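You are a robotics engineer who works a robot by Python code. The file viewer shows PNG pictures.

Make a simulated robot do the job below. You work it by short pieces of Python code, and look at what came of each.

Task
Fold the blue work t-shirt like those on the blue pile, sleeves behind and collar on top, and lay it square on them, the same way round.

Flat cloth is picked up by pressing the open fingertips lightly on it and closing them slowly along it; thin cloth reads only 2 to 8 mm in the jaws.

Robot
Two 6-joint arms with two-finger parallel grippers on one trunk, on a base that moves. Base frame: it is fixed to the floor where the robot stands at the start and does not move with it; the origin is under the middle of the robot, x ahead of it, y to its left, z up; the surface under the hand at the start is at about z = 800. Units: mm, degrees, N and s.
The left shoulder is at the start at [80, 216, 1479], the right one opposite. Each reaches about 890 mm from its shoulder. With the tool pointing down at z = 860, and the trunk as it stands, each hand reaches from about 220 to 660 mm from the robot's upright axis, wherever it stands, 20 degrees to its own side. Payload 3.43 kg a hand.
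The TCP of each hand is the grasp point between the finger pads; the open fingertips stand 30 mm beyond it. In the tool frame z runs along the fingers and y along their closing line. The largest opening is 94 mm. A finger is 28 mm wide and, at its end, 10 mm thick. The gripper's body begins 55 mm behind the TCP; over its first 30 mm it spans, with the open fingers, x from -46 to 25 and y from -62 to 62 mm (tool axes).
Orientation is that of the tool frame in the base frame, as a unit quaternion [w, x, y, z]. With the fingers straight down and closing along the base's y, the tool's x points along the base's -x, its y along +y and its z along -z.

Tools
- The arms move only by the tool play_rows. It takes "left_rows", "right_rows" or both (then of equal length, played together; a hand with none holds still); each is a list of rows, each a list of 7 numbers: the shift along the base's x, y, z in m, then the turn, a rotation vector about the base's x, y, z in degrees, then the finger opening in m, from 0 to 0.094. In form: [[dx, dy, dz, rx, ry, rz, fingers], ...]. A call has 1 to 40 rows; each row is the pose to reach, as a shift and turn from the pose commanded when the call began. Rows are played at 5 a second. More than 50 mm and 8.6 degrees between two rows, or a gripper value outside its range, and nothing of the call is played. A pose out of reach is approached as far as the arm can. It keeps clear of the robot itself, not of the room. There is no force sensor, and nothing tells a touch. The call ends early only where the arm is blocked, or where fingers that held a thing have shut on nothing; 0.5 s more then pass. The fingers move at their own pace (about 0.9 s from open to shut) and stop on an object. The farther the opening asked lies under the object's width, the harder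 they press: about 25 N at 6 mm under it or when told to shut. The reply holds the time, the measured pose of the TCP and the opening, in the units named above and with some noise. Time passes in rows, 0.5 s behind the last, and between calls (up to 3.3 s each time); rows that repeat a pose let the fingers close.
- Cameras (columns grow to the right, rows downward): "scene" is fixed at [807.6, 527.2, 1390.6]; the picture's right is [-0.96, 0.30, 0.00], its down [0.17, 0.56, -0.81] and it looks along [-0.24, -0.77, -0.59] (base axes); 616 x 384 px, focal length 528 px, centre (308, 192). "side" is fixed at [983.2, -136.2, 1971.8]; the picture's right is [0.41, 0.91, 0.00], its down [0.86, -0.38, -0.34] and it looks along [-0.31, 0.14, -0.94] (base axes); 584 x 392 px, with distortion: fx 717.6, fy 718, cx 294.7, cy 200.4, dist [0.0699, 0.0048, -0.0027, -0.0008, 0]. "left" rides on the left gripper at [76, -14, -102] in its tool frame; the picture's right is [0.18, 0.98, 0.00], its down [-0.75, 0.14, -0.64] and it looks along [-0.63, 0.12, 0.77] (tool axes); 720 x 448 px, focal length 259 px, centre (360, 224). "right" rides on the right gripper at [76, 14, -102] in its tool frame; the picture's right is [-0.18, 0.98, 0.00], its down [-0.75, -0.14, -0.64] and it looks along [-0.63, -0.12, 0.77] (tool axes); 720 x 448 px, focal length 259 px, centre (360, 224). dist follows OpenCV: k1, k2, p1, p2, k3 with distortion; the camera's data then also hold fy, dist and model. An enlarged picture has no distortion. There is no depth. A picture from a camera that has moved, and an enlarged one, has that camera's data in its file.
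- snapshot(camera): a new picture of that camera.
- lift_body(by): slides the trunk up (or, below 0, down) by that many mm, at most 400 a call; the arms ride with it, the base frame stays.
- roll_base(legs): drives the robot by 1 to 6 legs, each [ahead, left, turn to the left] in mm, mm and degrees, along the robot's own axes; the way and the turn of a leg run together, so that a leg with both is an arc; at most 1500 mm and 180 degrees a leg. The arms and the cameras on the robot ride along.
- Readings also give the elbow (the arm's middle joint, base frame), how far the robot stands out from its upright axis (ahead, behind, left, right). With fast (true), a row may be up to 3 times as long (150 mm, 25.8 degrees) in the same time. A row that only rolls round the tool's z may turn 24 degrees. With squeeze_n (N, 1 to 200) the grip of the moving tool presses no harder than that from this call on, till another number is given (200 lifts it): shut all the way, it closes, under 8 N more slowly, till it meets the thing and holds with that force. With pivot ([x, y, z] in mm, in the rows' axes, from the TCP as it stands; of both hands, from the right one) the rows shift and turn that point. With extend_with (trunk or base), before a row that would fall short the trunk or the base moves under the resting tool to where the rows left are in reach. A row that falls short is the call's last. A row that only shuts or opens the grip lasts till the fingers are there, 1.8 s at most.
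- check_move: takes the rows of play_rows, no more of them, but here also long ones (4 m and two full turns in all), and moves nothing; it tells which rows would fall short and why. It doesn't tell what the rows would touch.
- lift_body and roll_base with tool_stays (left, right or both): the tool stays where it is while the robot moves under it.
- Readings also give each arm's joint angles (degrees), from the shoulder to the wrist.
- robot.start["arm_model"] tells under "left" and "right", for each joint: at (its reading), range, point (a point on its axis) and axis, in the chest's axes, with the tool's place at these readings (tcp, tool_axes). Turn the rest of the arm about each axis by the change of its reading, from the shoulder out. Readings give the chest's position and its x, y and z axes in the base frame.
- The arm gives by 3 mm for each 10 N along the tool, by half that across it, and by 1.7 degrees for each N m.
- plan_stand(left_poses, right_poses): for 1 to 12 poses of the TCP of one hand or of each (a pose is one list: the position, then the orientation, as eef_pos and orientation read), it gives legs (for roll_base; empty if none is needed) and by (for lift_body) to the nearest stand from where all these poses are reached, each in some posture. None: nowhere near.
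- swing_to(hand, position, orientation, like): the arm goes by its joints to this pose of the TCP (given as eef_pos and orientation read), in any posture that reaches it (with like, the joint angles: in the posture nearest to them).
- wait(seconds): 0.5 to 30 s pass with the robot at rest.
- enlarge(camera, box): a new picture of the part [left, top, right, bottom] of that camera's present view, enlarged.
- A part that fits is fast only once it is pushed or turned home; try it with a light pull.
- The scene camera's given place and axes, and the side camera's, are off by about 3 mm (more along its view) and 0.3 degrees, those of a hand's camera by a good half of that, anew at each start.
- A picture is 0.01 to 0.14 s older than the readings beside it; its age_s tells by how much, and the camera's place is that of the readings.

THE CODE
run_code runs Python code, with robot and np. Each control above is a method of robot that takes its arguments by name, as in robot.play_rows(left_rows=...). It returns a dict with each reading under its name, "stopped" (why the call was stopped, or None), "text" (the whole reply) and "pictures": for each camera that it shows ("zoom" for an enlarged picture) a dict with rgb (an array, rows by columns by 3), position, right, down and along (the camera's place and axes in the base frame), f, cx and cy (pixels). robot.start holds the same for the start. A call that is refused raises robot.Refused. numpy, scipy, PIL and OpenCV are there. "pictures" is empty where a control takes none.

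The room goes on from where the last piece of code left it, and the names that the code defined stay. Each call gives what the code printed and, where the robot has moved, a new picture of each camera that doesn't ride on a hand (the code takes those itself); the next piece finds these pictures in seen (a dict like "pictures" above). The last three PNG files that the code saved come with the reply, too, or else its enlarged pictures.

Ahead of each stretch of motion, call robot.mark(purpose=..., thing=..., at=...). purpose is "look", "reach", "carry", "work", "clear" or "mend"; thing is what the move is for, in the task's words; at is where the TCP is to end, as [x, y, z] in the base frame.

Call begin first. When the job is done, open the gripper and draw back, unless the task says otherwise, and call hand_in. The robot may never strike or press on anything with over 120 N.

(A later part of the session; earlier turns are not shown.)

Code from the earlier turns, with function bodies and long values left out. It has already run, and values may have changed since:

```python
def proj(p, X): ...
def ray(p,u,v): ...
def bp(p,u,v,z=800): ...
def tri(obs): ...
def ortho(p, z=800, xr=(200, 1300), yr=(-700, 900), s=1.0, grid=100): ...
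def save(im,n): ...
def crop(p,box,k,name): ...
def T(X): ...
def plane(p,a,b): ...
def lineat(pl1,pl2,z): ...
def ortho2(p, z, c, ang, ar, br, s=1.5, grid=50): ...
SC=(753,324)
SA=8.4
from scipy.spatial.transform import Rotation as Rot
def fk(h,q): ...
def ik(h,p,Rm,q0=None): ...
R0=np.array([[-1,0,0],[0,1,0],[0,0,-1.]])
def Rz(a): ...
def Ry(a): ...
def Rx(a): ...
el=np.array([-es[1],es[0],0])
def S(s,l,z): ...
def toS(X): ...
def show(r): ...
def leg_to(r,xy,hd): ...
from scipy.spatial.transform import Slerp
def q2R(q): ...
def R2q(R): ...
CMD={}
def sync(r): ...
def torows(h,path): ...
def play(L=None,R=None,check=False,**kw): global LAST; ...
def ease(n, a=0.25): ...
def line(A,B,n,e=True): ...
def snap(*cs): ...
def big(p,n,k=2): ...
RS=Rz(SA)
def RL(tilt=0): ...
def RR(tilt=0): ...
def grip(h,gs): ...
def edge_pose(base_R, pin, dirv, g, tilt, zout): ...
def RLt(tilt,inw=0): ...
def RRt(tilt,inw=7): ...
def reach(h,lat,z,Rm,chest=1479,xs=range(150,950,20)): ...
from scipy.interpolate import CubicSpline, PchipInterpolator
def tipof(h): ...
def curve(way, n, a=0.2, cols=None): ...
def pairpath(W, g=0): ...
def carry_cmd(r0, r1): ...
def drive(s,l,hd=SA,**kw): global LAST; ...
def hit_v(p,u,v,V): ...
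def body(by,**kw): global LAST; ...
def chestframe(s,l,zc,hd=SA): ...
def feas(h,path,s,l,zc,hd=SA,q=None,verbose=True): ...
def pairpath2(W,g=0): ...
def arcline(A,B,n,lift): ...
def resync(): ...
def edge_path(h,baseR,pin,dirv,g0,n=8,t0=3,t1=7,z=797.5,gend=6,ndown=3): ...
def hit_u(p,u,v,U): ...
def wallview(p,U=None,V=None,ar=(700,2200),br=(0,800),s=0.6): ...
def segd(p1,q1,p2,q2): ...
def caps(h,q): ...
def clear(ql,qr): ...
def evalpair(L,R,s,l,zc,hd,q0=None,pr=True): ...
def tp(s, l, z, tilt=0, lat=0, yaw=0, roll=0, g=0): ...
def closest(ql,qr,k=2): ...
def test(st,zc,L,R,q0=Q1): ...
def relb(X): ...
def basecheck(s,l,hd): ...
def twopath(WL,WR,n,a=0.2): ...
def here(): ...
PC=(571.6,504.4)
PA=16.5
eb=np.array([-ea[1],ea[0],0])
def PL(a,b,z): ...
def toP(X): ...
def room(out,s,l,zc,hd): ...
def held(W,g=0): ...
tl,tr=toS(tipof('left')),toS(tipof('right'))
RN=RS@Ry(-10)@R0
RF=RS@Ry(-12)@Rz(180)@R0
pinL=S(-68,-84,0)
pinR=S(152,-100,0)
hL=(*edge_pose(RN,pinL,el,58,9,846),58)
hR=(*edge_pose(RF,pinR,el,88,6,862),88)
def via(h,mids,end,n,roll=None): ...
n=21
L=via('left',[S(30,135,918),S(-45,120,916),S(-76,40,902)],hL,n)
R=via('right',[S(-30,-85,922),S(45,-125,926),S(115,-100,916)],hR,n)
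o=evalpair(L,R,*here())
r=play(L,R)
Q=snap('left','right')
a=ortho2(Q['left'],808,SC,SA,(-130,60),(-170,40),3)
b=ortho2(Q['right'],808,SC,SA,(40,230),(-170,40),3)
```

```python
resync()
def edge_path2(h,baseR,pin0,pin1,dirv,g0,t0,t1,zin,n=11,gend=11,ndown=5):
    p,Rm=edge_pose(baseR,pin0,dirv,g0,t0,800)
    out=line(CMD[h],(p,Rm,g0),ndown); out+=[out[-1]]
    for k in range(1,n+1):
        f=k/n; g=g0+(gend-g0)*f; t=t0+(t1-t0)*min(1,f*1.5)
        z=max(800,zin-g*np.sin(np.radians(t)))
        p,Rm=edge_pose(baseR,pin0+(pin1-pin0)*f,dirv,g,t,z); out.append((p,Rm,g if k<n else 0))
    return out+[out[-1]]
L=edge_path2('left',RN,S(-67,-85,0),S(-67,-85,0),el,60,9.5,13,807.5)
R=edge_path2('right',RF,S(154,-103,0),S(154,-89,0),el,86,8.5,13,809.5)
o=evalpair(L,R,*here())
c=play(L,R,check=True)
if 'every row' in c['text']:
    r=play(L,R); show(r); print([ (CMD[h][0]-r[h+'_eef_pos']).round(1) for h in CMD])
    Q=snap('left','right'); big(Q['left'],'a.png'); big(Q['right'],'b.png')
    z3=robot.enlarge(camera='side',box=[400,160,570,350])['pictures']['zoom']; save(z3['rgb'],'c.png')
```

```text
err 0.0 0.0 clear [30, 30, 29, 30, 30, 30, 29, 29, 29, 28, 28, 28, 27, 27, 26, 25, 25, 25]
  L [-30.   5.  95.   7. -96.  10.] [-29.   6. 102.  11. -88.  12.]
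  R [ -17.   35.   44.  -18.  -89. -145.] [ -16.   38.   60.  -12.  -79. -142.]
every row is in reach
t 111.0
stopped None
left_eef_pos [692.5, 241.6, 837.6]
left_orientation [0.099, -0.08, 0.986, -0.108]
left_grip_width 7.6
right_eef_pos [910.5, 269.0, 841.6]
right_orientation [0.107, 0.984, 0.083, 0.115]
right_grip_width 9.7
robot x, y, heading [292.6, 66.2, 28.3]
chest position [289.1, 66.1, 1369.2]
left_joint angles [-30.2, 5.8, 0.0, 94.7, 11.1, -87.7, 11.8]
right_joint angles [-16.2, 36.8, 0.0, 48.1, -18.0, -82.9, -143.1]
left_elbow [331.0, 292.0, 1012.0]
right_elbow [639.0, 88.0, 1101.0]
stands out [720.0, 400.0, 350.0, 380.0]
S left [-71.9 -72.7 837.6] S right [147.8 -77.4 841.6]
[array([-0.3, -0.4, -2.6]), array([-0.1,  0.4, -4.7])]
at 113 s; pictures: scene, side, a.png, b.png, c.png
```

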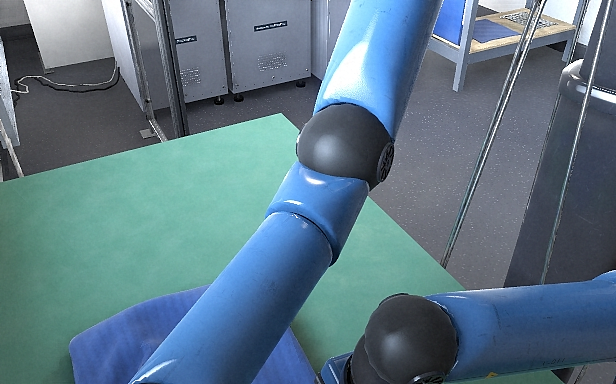

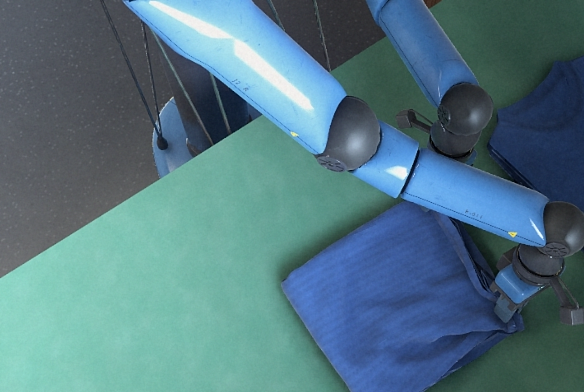

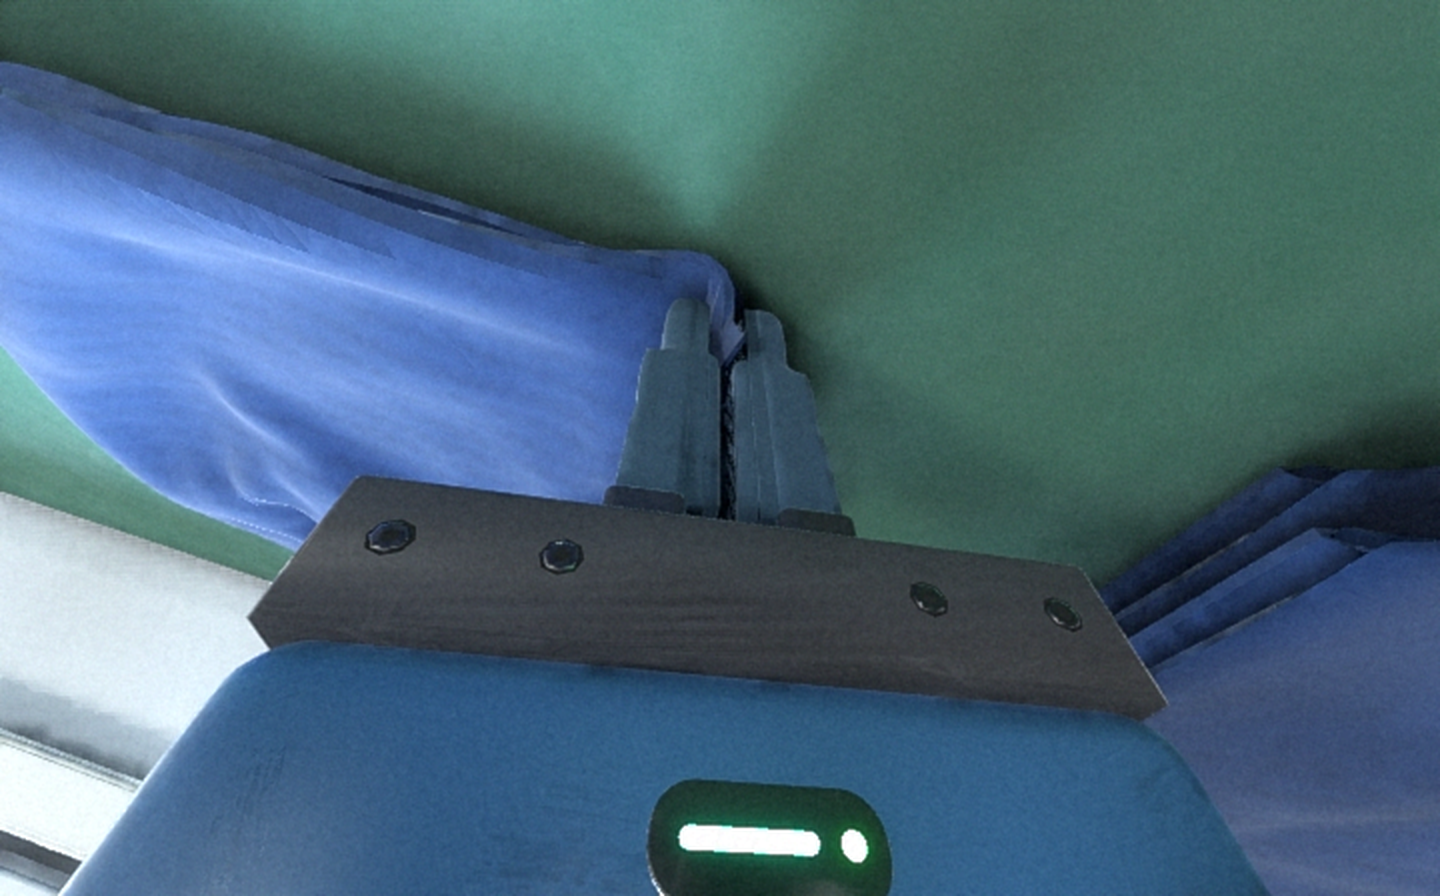

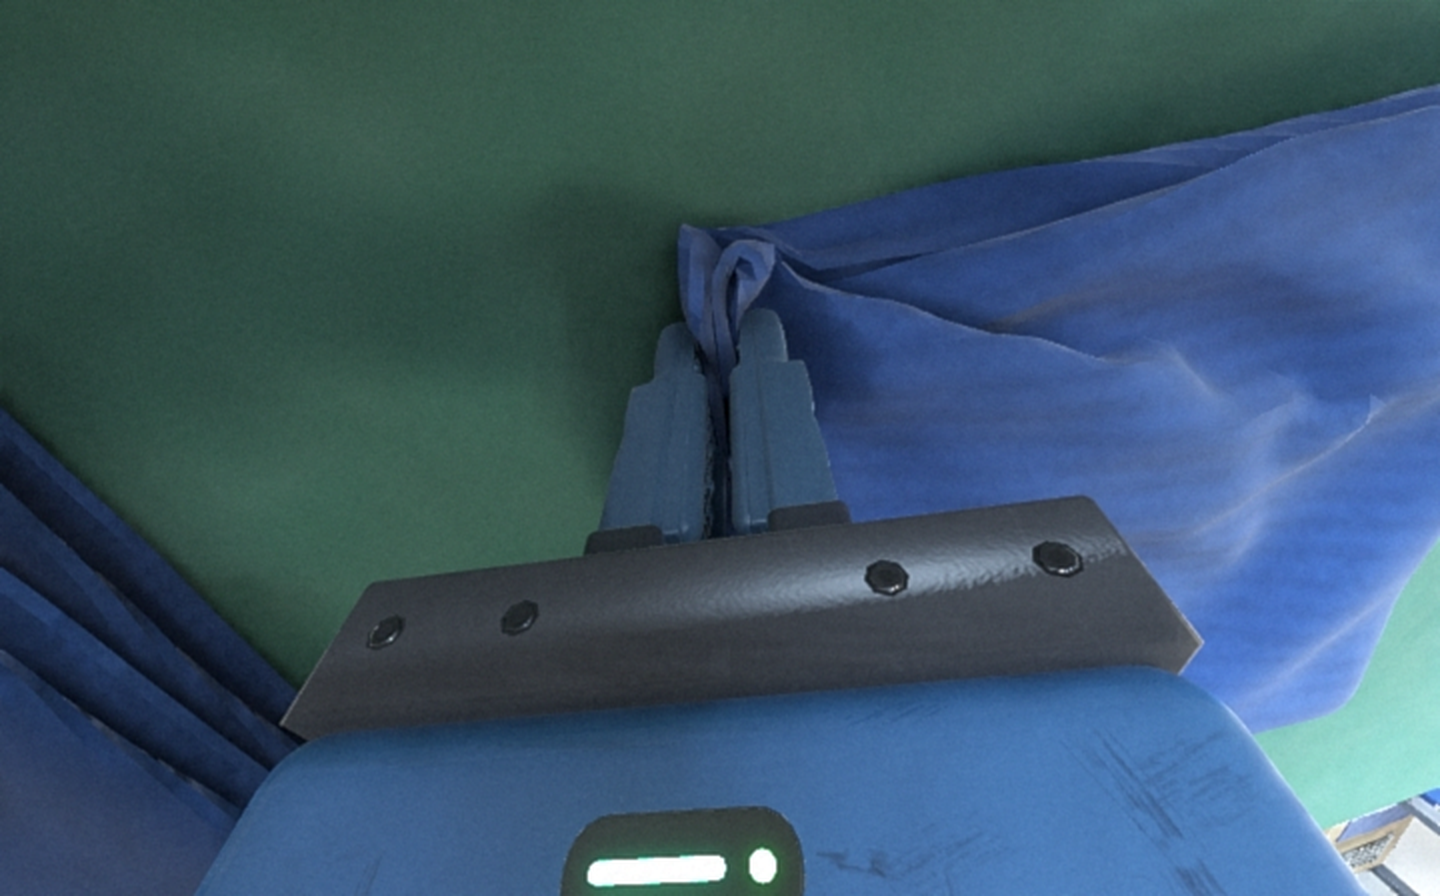

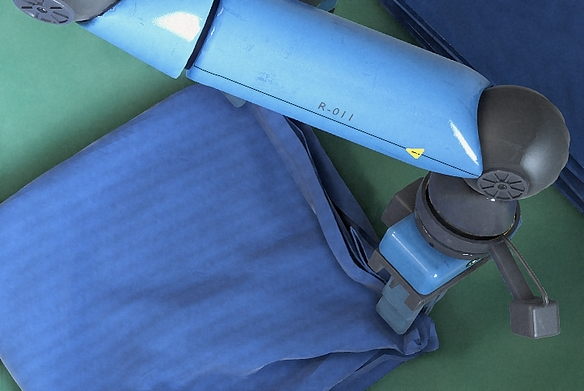

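```python
tl,tr=toS(tipof('left')),toS(tipof('right')); print(tl,tr); mid=(tl+tr)/2
HALF=float(np.linalg.norm((tr-tl)[:2])/2)+0.8
W=curve([[mid[0],mid[1],mid[2],-1,10,12,-13,-13],[mid[0],mid[1]-3,870,-1,14,14,-9,-6],[47,-84,970,-6,24,18,-3,6],[62,-72,1070,-18,34,25,10,20],[84,-44,1135,-32,35,25,24,32]],14,cols=[0,1,2])
L,R=held(W)
o=evalpair(L,R,*here()); print(room(o,*here()[:4]))
c=play(L,R,check=True)
robot.mark(purpose='carry',thing='folded blue work t-shirt, onto the blue pile',at=[float(v) for v in PL(50,106,868)])
if 'every row' in c['text']:
    r=play(L,R); show(r)
    Q=snap('left','right'); big(Q['left'],'a.png'); big(Q['right'],'b.png')
```

```text
[-67.  -79.6 806.3] [154.  -83.6 808.3]
err 0.0 0.0 clear [25, 26, 15, 7, 7, 12, 20, 32, 45, 56, 68, 81, 89, 93]
  L [ -36.    5.   97.  -10. -113.  -24.] [-27.  20. 135.  10. -90.  13.]
  R [ -16.   27.   50.  -17. -105. -147.] [  -7.   36.  113.   -1.  -84. -129.]
{'shelf': 69, 'table': 76, 'stay': 44, 'wall': 394}
every row is in reach
t 118.8
stopped None
left_eef_pos [721.7, 333.1, 1157.2]
left_orientation [0.326, 0.131, 0.927, 0.131]
left_grip_width 6.9
right_eef_pos [928.0, 238.5, 1158.1]
right_orientation [-0.221, 0.931, -0.134, 0.258]
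right_grip_width 8.8
robot x, y, heading [292.6, 66.2, 28.3]
chest position [290.9, 66.8, 1369.1]
left_joint angles [-27.3, 20.3, 0.0, 133.9, -9.1, -113.3, -23.9]
right_joint angles [-7.1, 31.4, 0.0, 113.1, -2.1, -104.8, -129.4]
left_elbow [418.0, 297.0, 1042.0]
right_elbow [643.0, 43.0, 1079.0]
stands out [680.0, 400.0, 350.0, 380.0]
S left [ -29.6   13.6 1157.2] S right [ 160.6 -110.1 1158.1]
at 119 s; pictures: scene, side, a.png, b.png
```

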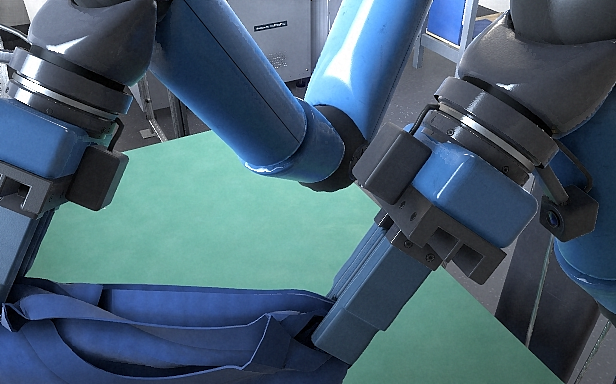

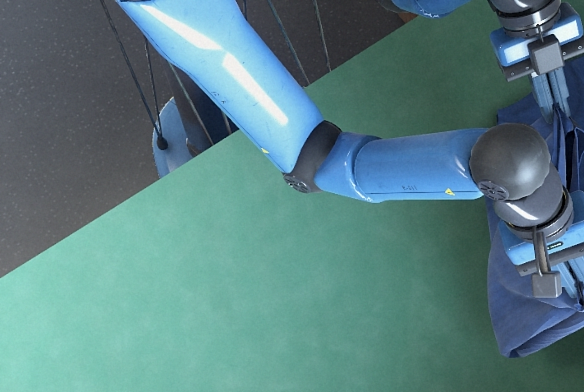

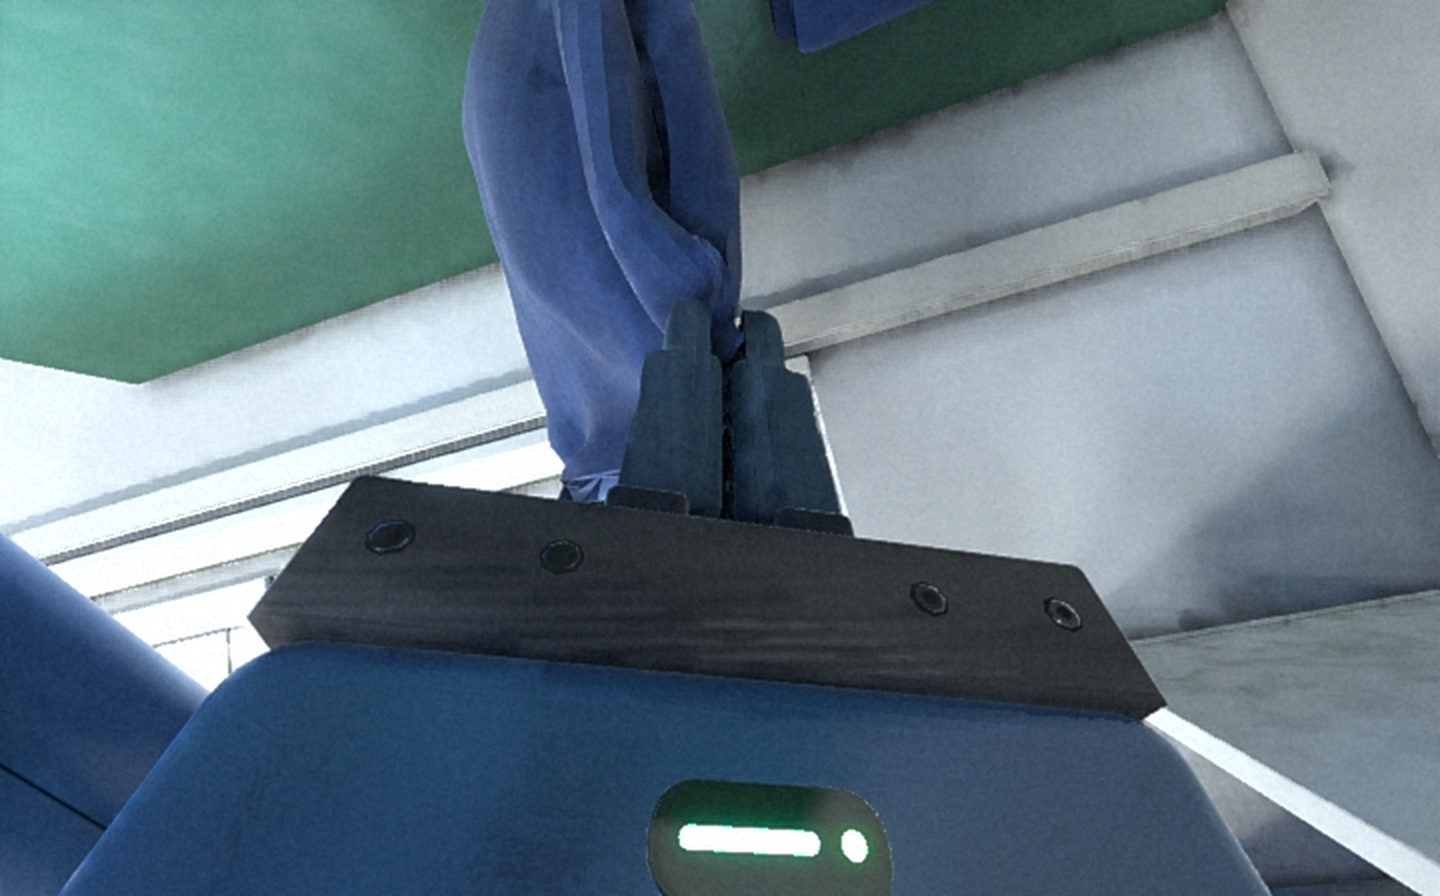

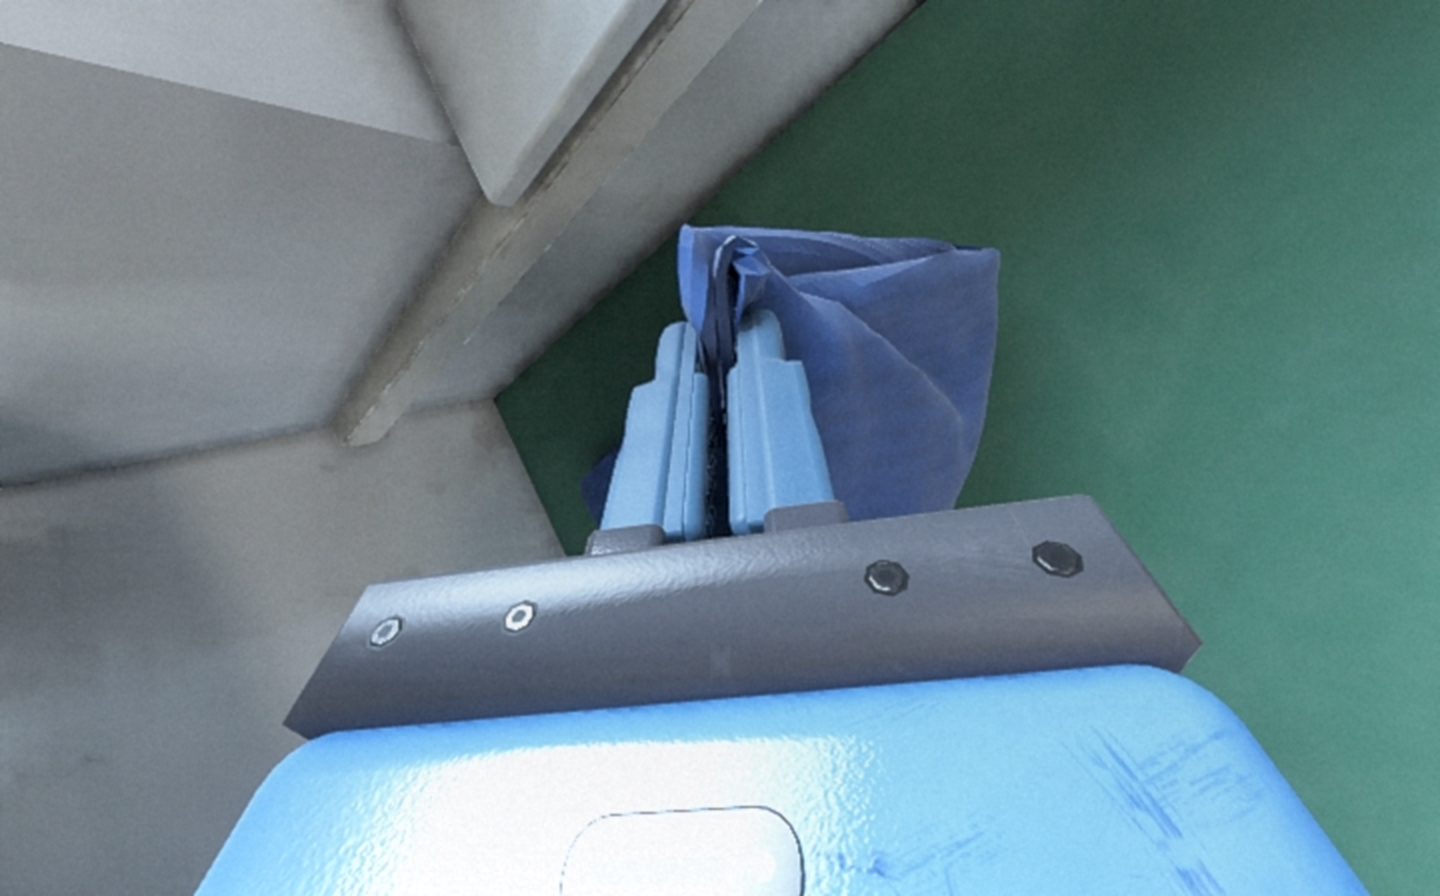

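```python
Q2_=snap('side'); QS=Q
X,e=tri([(Q2_['side'],502,356),(Q['right'],998/2,251/2)]); print('bottom corner',toS(X),e,'right tip',toS(tipof('right')))
for uv in [(1140,637),(1439,590)]:
    print(uv,hit_u(Q['left'],uv[0]/2,uv[1]/2,1150),hit_u(Q['left'],uv[0]/2,uv[1]/2,1185))
for zz in (1300,1335):
    print(zz,[T(bp(Q['left'],u/2,v/2,zz)) for u,v in [(1140,637),(1439,590),(1160,712),(1439,872)]])
print('corner',hit_u(Q['left'],1439/2,458/2,1185), 'duct',hit_u(Q['left'],1310/2,155/2,1150))
```

```text
bottom corner [ 196.6 -159.4  911.9] [array([-1.9, -1.5]), array([-2. , -2.1])] right tip [ 178.4 -103.  1135. ]
(1140, 637) [1150.   438.7 1335.8] [1185.   454.3 1346.1]
(1439, 590) [1150.   647.3 1339.1] [1185.   677.4 1349.7]
1300 [array([1029. ,  384.6, 1300. ]), array([1020.6,  536. , 1300. ]), array([ 921.2,  334. , 1300. ]), array([ 814.1,  333.9, 1300. ])]
1335 [array([1147.4,  437.5, 1335. ]), array([1136.5,  635.7, 1335. ]), array([1006.4,  371.3, 1335. ]), array([ 866.2,  371.1, 1335. ])]
corner [1185.   717.3 1248.2] duct [1150.   695.6  973.1]
at 121 s; pictures: none, as the robot has not moved
```

```python
YF=PA-SA-90-1.0
td=toS(PL(338,-1,0))
W=curve([[84,-44,1135,-32,35,25,24,32],[130,55,1140,-56,20,14,47,50],[166,170,1138,-74,6,4,62,62],[td[0],td[1],1132,YF,0,0,66,66]],15,a=0.3,cols=[0,1,2])
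L,R=held(W)
o=evalpair(L,R,*here()); print(room(o,*here()[:4]))
c=play(L,R,check=True)
if 'every row' in c['text']:
    r=play(L,R); show(r); print(toP(tipof('left')),toP(tipof('right')))
    Q=snap('left','right'); big(Q['left'],'a.png'); big(Q['right'],'b.png')
```

```text
err 0.0 0.0 clear [97, 104, 114, 124, 125, 124, 123, 119, 117, 114, 113, 110, 105, 102, 100]
  L [ -26.   20.   85.  -10. -113. -116.] [ 13.  36. 134.  28. -60. -26.]
  R [ -36.   29.   71.  -48. -104. -127.] [ -8.  43. 113.  -2. -67. -42.]
{'shelf': 6, 'table': 180, 'stay': 119, 'wall': 64}
every row is in reach
t 124.3
stopped None
left_eef_pos [839.8, 699.1, 1144.2]
left_orientation [0.327, 0.508, 0.669, 0.433]
left_grip_width 6.6
right_eef_pos [899.0, 484.8, 1144.3]
right_orientation [-0.434, 0.668, -0.508, 0.328]
right_grip_width 8.5
robot x, y, heading [292.6, 66.2, 28.3]
chest position [290.9, 66.6, 1369.1]
left_joint angles [13.0, 36.1, 0.0, 84.6, 27.1, -60.3, -115.5]
right_joint angles [-35.4, 43.0, 0.0, 71.6, -47.5, -67.5, -42.7]
left_elbow [441.0, 455.0, 1098.0]
right_elbow [584.0, 161.0, 1130.0]
stands out [820.0, 400.0, 420.0, 380.0]
S left [ 140.7  358.4 1144.2] S right [ 167.9  137.7 1144.3]
[ 340.   110.3 1132. ] [ 336.1 -112.3 1132. ]
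at 124 s; pictures: scene, side, a.png, b.png
```

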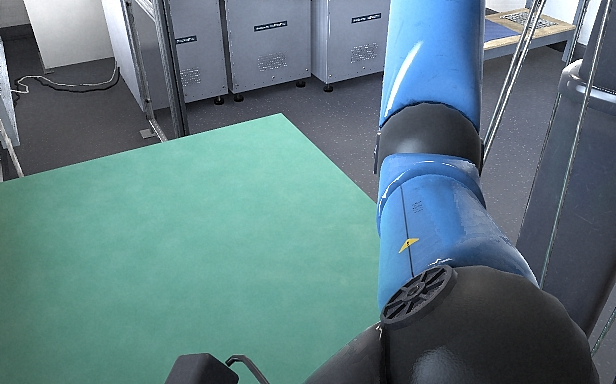

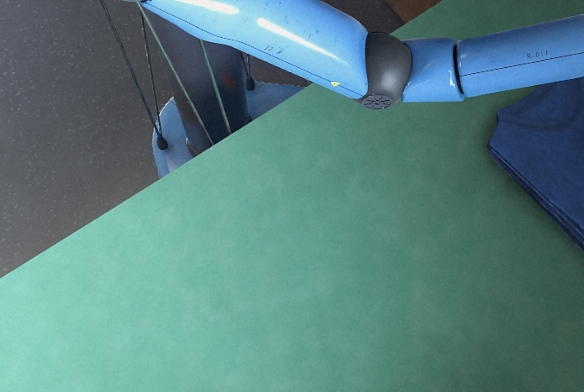

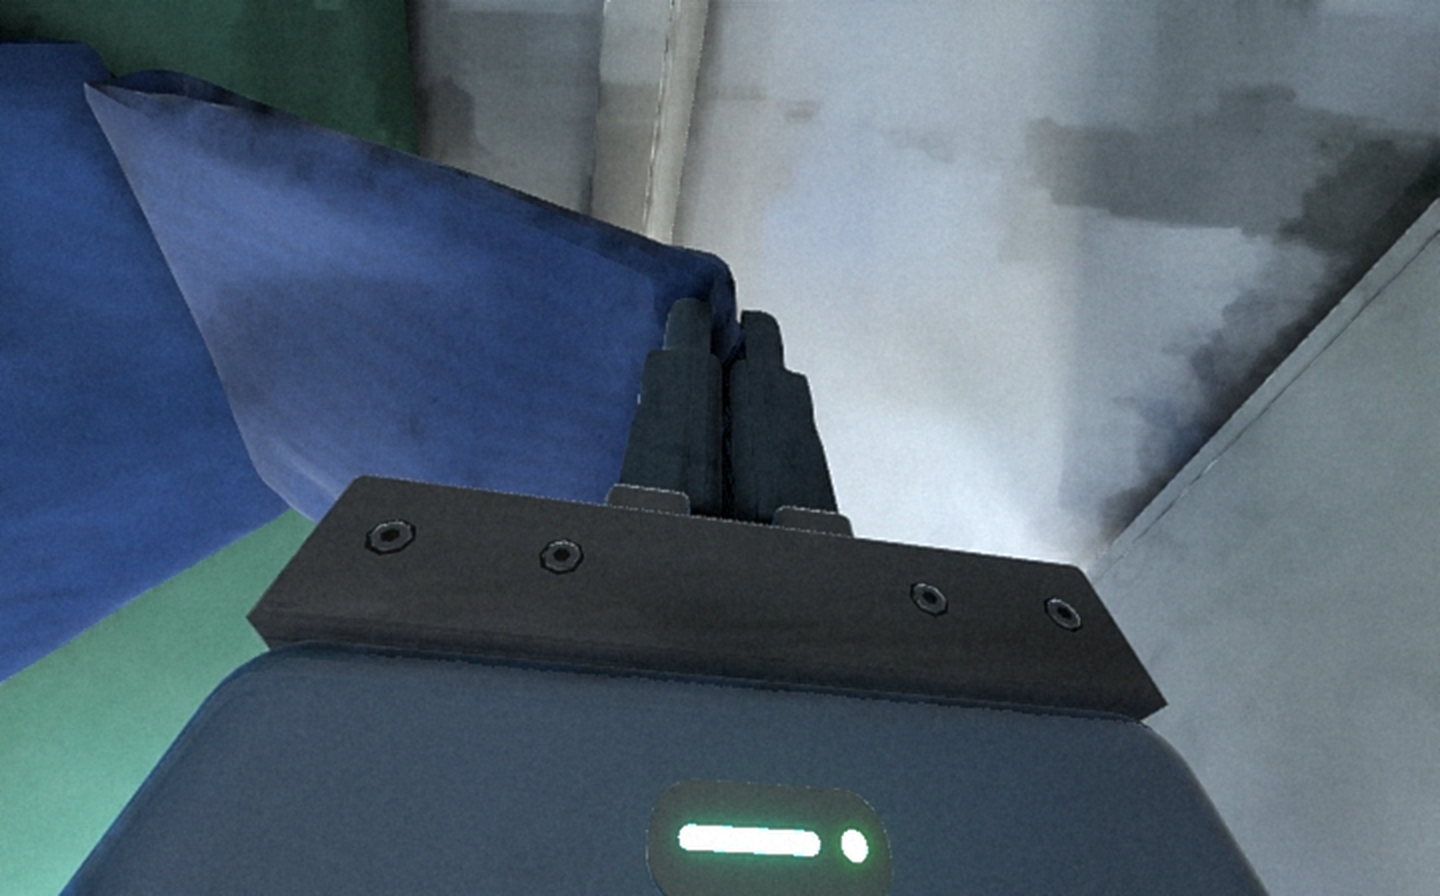

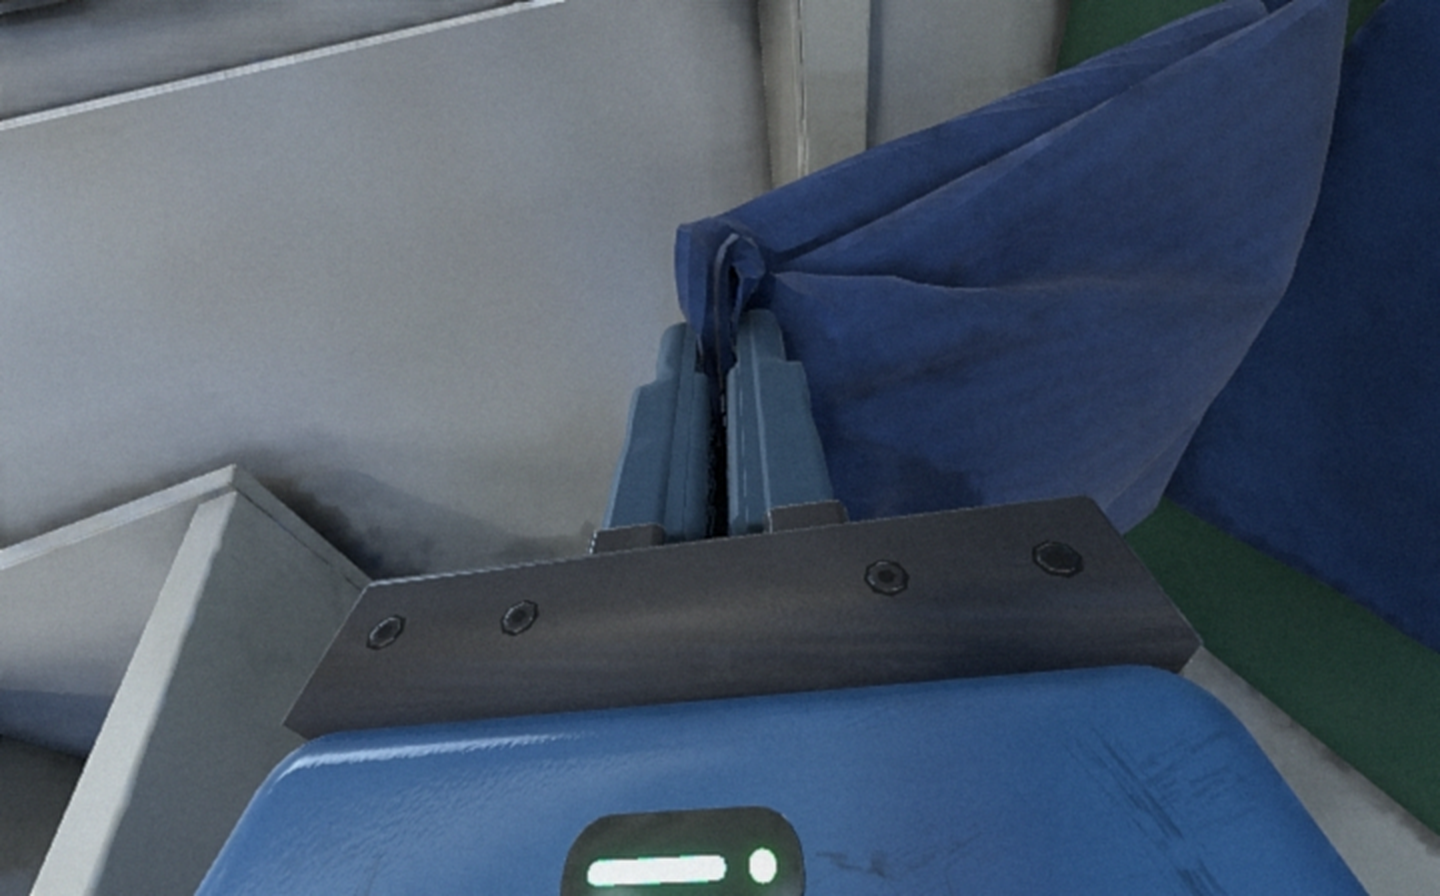

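```python
QT=Q
def hit_b(p,u,v,B):
    d=ray(p,u,v); o=p['position']; return toP(o+d*(B-toP(o)[1])/(d@eb))
print('cams',toP(Q['left']['position']),toP(Q['right']['position']))
for uv in [(85,85),(112,78),(150,70),(230,95)]:
    print('L',uv,hit_b(Q['left'],uv[0]/2,uv[1]/2,130))
for uv in [(1345,2),(1290,2),(1262,2),(1100,50)]:
    print('R',uv,hit_b(Q['right'],uv[0]/2,uv[1]/2,-138))
print('L sees right corner',hit_b(Q['left'],257/2,470/2,-135))
print('R sees left corner',hit_b(Q['right'],1162/2,503/2,128))
X,e=tri([(Q['left'],85/2,85/2),(Q['right'],1162/2,503/2)]);print(toP(X),e)
X,e=tri([(Q['left'],257/2,470/2),(Q['right'],1345/2,2/2)]);print(toP(X),e)
a=ortho2(Q['left'],828,PC,PA,(100,450),(-220,200),1.7)
b=ortho2(Q['right'],828,PC,PA,(100,450),(-220,200),1.7)
save(np.hstack([a,b]),'a.png')
```

```text
cams [ 212.9  188.  1174. ] [ 207.4 -187.2 1172.2]
L (85, 85) [318.8 130.  902.8]
L (112, 78) [330.4 130.  893.9]
L (150, 70) [347.7 130.  882.3]
L (230, 95) [351.  130.  920.6]
R (1345, 2) [ 390.8 -138.   760.4]
R (1290, 2) [ 424.1 -138.   739.5]
R (1262, 2) [ 444.2 -138.   726.8]
R (1100, 50) [ 450.8 -138.   844.2]
L sees right corner [ 349.6 -135.   789.5]
R sees left corner [340.5 128.  832.9]
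[338.6 117.8 844.9] [array([-4.8, -0.3]), array([-2.4, -0.8])]
[ 363.7 -140.9  789. ] [array([10.9, -2.6]), array([21.3, -1.5])]
at 124 s; pictures: a.png
```

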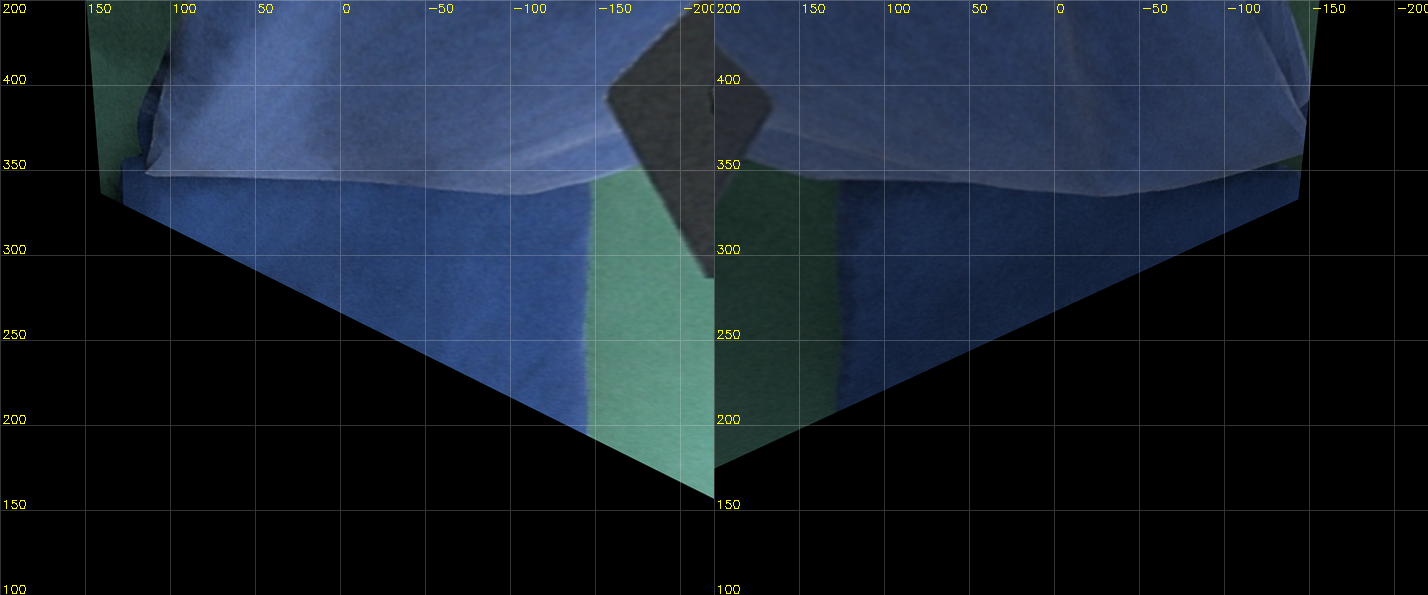

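```python
def pk(a,b,z,yaw,lean):
    p=toS(PL(a,b,0)); return [p[0],p[1],z,yaw,0,0,lean,lean]
YG=YF-0.6
W=curve([pk(338,-1,1132,YF,66),pk(347,-4.5,1108,YG,65),pk(328,-5,1075,YG,63),pk(205,-3.5,958,YG,57),pk(110,-2,876,YG,54),pk(76,-1.5,853,YG,53)],20,a=0.2,cols=[0,1,2])
L,R=held(W)
o=evalpair(L,R,*here()); rm=room(o,*here()[:4]); print(rm)
c=play(L,R,check=True)
if 'every row' in c['text'] and rm['shelf']>15 and rm['table']>5 and min(x[2] for x in o)>15:
    r=play(L,R); show(r); print(toP(tipof('left')),toP(tipof('right')))
    Q=snap('left','right','side'); big(Q['left'],'a.png'); big(Q['right'],'b.png')
    a=ortho2(Q['left'],845,PC,PA,(-50,450),(-200,200),1.2)
    b=ortho2(Q['right'],845,PC,PA,(-50,450),(-200,200),1.2)
    c_=ortho2(Q['side'],845,PC,PA,(-50,450),(-200,200),1.2)
    save(np.hstack([a,b,c_]),'c.png')
```

```text
err 0.0 0.0 clear [99, 98, 98, 97, 96, 94, 93, 91, 89, 87, 85, 82, 79, 75, 71, 67, 63, 59, 56, 54]
  L [  13.   -3.   80.   28.  -60. -144.] [  31.   36.   98.   41.  -57. -117.]
  R [-58.  16.  67. -52. -75. -42.] [-35.  43.  76. -48. -65. -11.]
{'shelf': 25, 'table': 28, 'stay': 57, 'wall': 64}
right hand would fall short: row 19, 20 (row 19: the arm would meet the robot's body; short by 5.0 mm and 0.0 degrees; no clear posture reaches the last pose from here; it does with the base 0.0 mm ahead and 100.0 to the left; it does with the tool turned by [-9.0, 9.0, -8.0] degrees about the base axes; with extend_with the robot looks for a place from which the rows are in reach)
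at 125 s; pictures: scene, side
```

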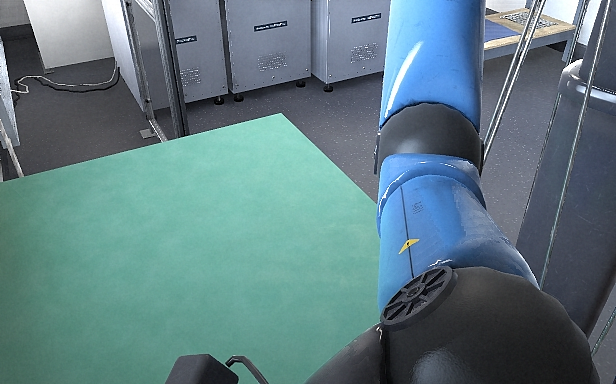

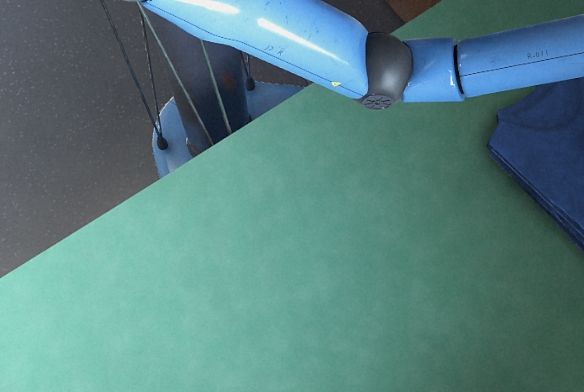

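```python
Lp,Rp=L,R
Ww=np.array([pk(76,-1.5,853,YG,53),pk(40,-1.5,866,YG,53),pk(5,-1.5,890,YG,50)])
Lw,Rw=held(Ww)
for st in [(-555,-150,24),(-560,-120,22),(-550,-110,18)]:
    print(st,basecheck(st[0],st[1],SA+st[2]))
    o=evalpair(Lp[::3]+Lw,Rp[::3]+Rw,st[0],st[1],1369,SA+st[2],here()[4]); print('  ',room(o,st[0],st[1],1369,SA+st[2]))
print(robot.plan_stand(left_poses=[[*map(float,p),*R2q(Rm)] for p,Rm,_ in [Lp[2],Lw[0],Lw[2]]],right_poses=[[*map(float,p),*R2q(Rm)] for p,Rm,_ in [Rp[2],Rw[0],Rw[2]]])['text'])
```

```text
(-555, -150, 24) leg R 413, leg L 265, stays 80, wall 285, u,v [239.4  51.4]
err 0.0 0.0 clear [106, 105, 103, 100, 96, 91, 86, 85, 79, 75]
  L [   2.   -6.   66.   23.  -63. -133.] [  19.   44.  109.   33.  -48. -113.]
  R [-54.   6.  71. -50. -84. -47.] [-24.  42.  95. -43. -62. -18.]
   {'shelf': 23, 'table': 28, 'stay': 41, 'wall': 64}
(-560, -120, 22) leg R 441, leg L 238, stays 88, wall 259, u,v [235.6  81.5]
err 0.0 0.0 clear [109, 108, 107, 104, 101, 97, 92, 92, 87, 83]
  L [   1.  -10.   71.   19.  -61. -129.] [  17.   42.  113.   30.  -49. -109.]
  R [-54.   3.  75. -49. -83. -51.] [-24.  40.  99. -40. -62. -20.]
   {'shelf': 23, 'table': 28, 'stay': 31, 'wall': 64}
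(-550, -110, 18) leg R 443, leg L 225, stays 76, wall 260, u,v [245.9  91.2]
err 0.0 0.0 clear [109, 108, 107, 104, 101, 96, 90, 90, 84, 79]
  L [   5.  -14.   80.   18.  -61. -131.] [  23.   37.  116.   32.  -49. -108.]
  R [-58.   3.  74. -49. -83. -50.] [-28.  40.  99. -40. -62. -20.]
   {'shelf': 17, 'table': 28, 'stay': 20, 'wall': 64}
legs: [[0.0, 225.0, 0.0], [0.0, 0.0, -15.0]]
by: -100.0
at 125 s; pictures: scene, side
```

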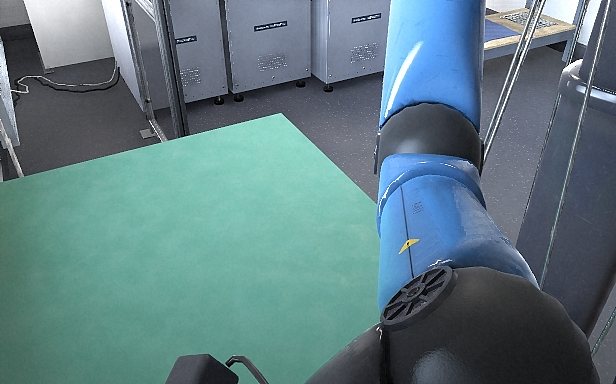

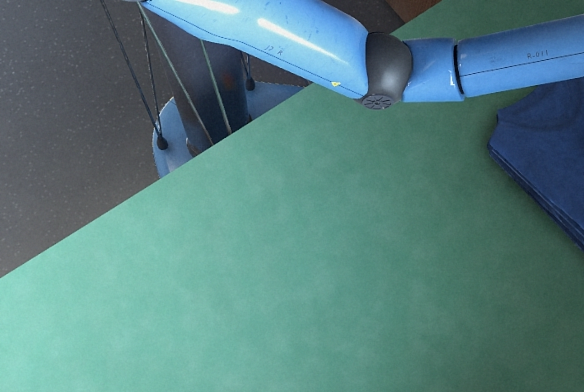

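```python
def emulate(L,R,st):
    s,l,zc,hd,_=here(); o0,Q0_=chestframe(s,l,0,hd); o1,Q1_=chestframe(st[0],st[1],0,SA+st[2])
    M=Q0_@Q1_.T; f=lambda P_:[(M@(p-o1)+o0,M@Rm,g) for p,Rm,g in P_]
    c=robot.check_move(left_rows=torows('left',f(L)),right_rows=torows('right',f(R))); return c['text'][:330]
for st in [(-555,-150,24),(-570,-170,26),(-560,-120,22),(-590,-150,22),(-560,-140,30),(-600,-110,18)]:
    o=evalpair(Lp[::3]+Lw,Rp[::3]+Rw,st[0],st[1],1369,SA+st[2],here()[4],pr=False)
    print(st,'elbow min',int(min(min(x[3][3],x[4][3]) for x in o)),room(o,st[0],st[1],1369,SA+st[2]),emulate(Lp[::3]+Lw,Rp[::3]+Rw,st))
```

```text
(-555, -150, 24) elbow min 66 {'shelf': 23, 'table': 28, 'stay': 41, 'wall': 64} every row is in reach
(-570, -170, 26) elbow min 54 {'shelf': 22, 'table': 28, 'stay': 60, 'wall': 64} every row is in reach
(-560, -120, 22) elbow min 71 {'shelf': 23, 'table': 28, 'stay': 31, 'wall': 64} every row is in reach
(-590, -150, 22) elbow min 56 {'shelf': 25, 'table': 28, 'stay': 53, 'wall': 64} every row is in reach
(-560, -140, 30) elbow min 57 {'shelf': 26, 'table': 28, 'stay': 49, 'wall': 64} every row is in reach
(-600, -110, 18) elbow min 61 {'shelf': 31, 'table': 28, 'stay': 36, 'wall': 64} every row is in reach
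at 125 s; pictures: scene, side
```

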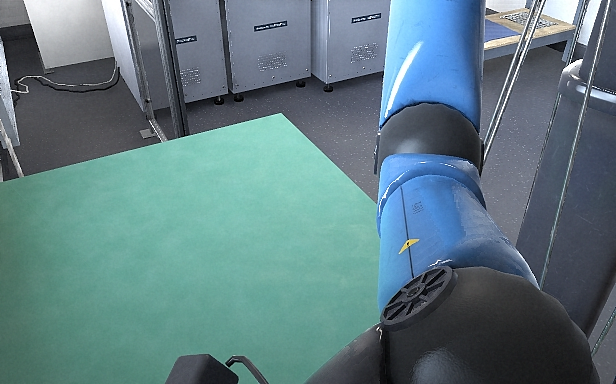

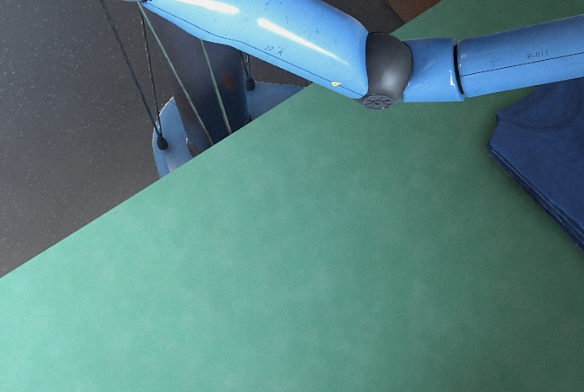

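```python
r=drive(-568,-165,SA+25,tool_stays='both'); print(r.get('cut short')); resync()
tl,tr=toP(tipof('left')),toP(tipof('right')); print(tl,tr); m=(tl+tr)/2
W=curve([pk(m[0],m[1],m[2],YF,66),pk(347,-4.5,1108,YG,65),pk(328,-5,1075,YG,63),pk(205,-3.5,958,YG,57),pk(110,-2,876,YG,54),pk(76,-1.5,853,YG,53)],20,a=0.2,cols=[0,1,2])
L,R=held(W)
o=evalpair(L,R,*here()); rm=room(o,*here()[:4]); print(rm)
c=play(L,R,check=True)
if 'every row' in c['text'] and rm['shelf']>15 and rm['table']>5 and min(x[2] for x in o)>15:
    r=play(L,R); show(r); print(toP(tipof('left')),toP(tipof('right')))
    Q=snap('left','right','side'); big(Q['left'],'a.png'); big(Q['right'],'b.png')
    a=ortho2(Q['left'],845,PC,PA,(-50,450),(-200,200),1.2)
    b=ortho2(Q['right'],845,PC,PA,(-50,450),(-200,200),1.2)
    c_=ortho2(Q['side'],845,PC,PA,(-50,450),(-200,200),1.2)
    save(np.hstack([a,b,c_]),'c.png')
```

```text
base in S [-569.6 -165.9    0. ] cmd-meas [array([-2.8,  1. ,  0.9]), array([-1.9,  0.5,  0.6])]
None
[ 342.3  108.7 1130.9] [ 337.8 -113.4 1131.4]
err 0.0 0.0 clear [105, 104, 104, 103, 103, 102, 102, 101, 100, 99, 98, 97, 95, 94, 92, 90, 88, 86, 85, 84]
  L [   1.    6.   54.   25.  -51. -133.] [  12.   50.   87.   33.  -43. -116.]
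  R [-44.  13.  64. -49. -69. -45.] [-23.  45.  78. -44. -60. -18.]
{'shelf': 21, 'table': 28, 'stay': 93, 'wall': 65}
every row is in reach
t 131.9
stopped None
left_eef_pos [592.1, 625.6, 872.6]
left_orientation [0.273, 0.546, 0.709, 0.354]
left_grip_width 6.7
right_eef_pos [649.6, 411.2, 873.1]
right_orientation [-0.356, 0.709, -0.544, 0.274]
right_grip_width 9.0
robot x, y, heading [213.6, 76.7, 33.6]
chest position [213.1, 77.7, 1369.2]
left_joint angles [12.5, 5.8, 0.0, 87.9, 32.8, -49.9, -132.5]
right_joint angles [-44.4, 13.1, 0.0, 78.2, -49.8, -69.5, -18.1]
left_elbow [212.0, 354.0, 1013.0]
right_elbow [424.0, 58.0, 1025.0]
stands out [650.0, 370.0, 380.0, 360.0]
S left [-115.1  321.9  872.6] S right [-89.6 101.4 873.1]
[ 79.2 109.8 853. ] [  72.9 -112.8  853. ]
at 132 s; pictures: scene, side, a.png, b.png, c.png
```

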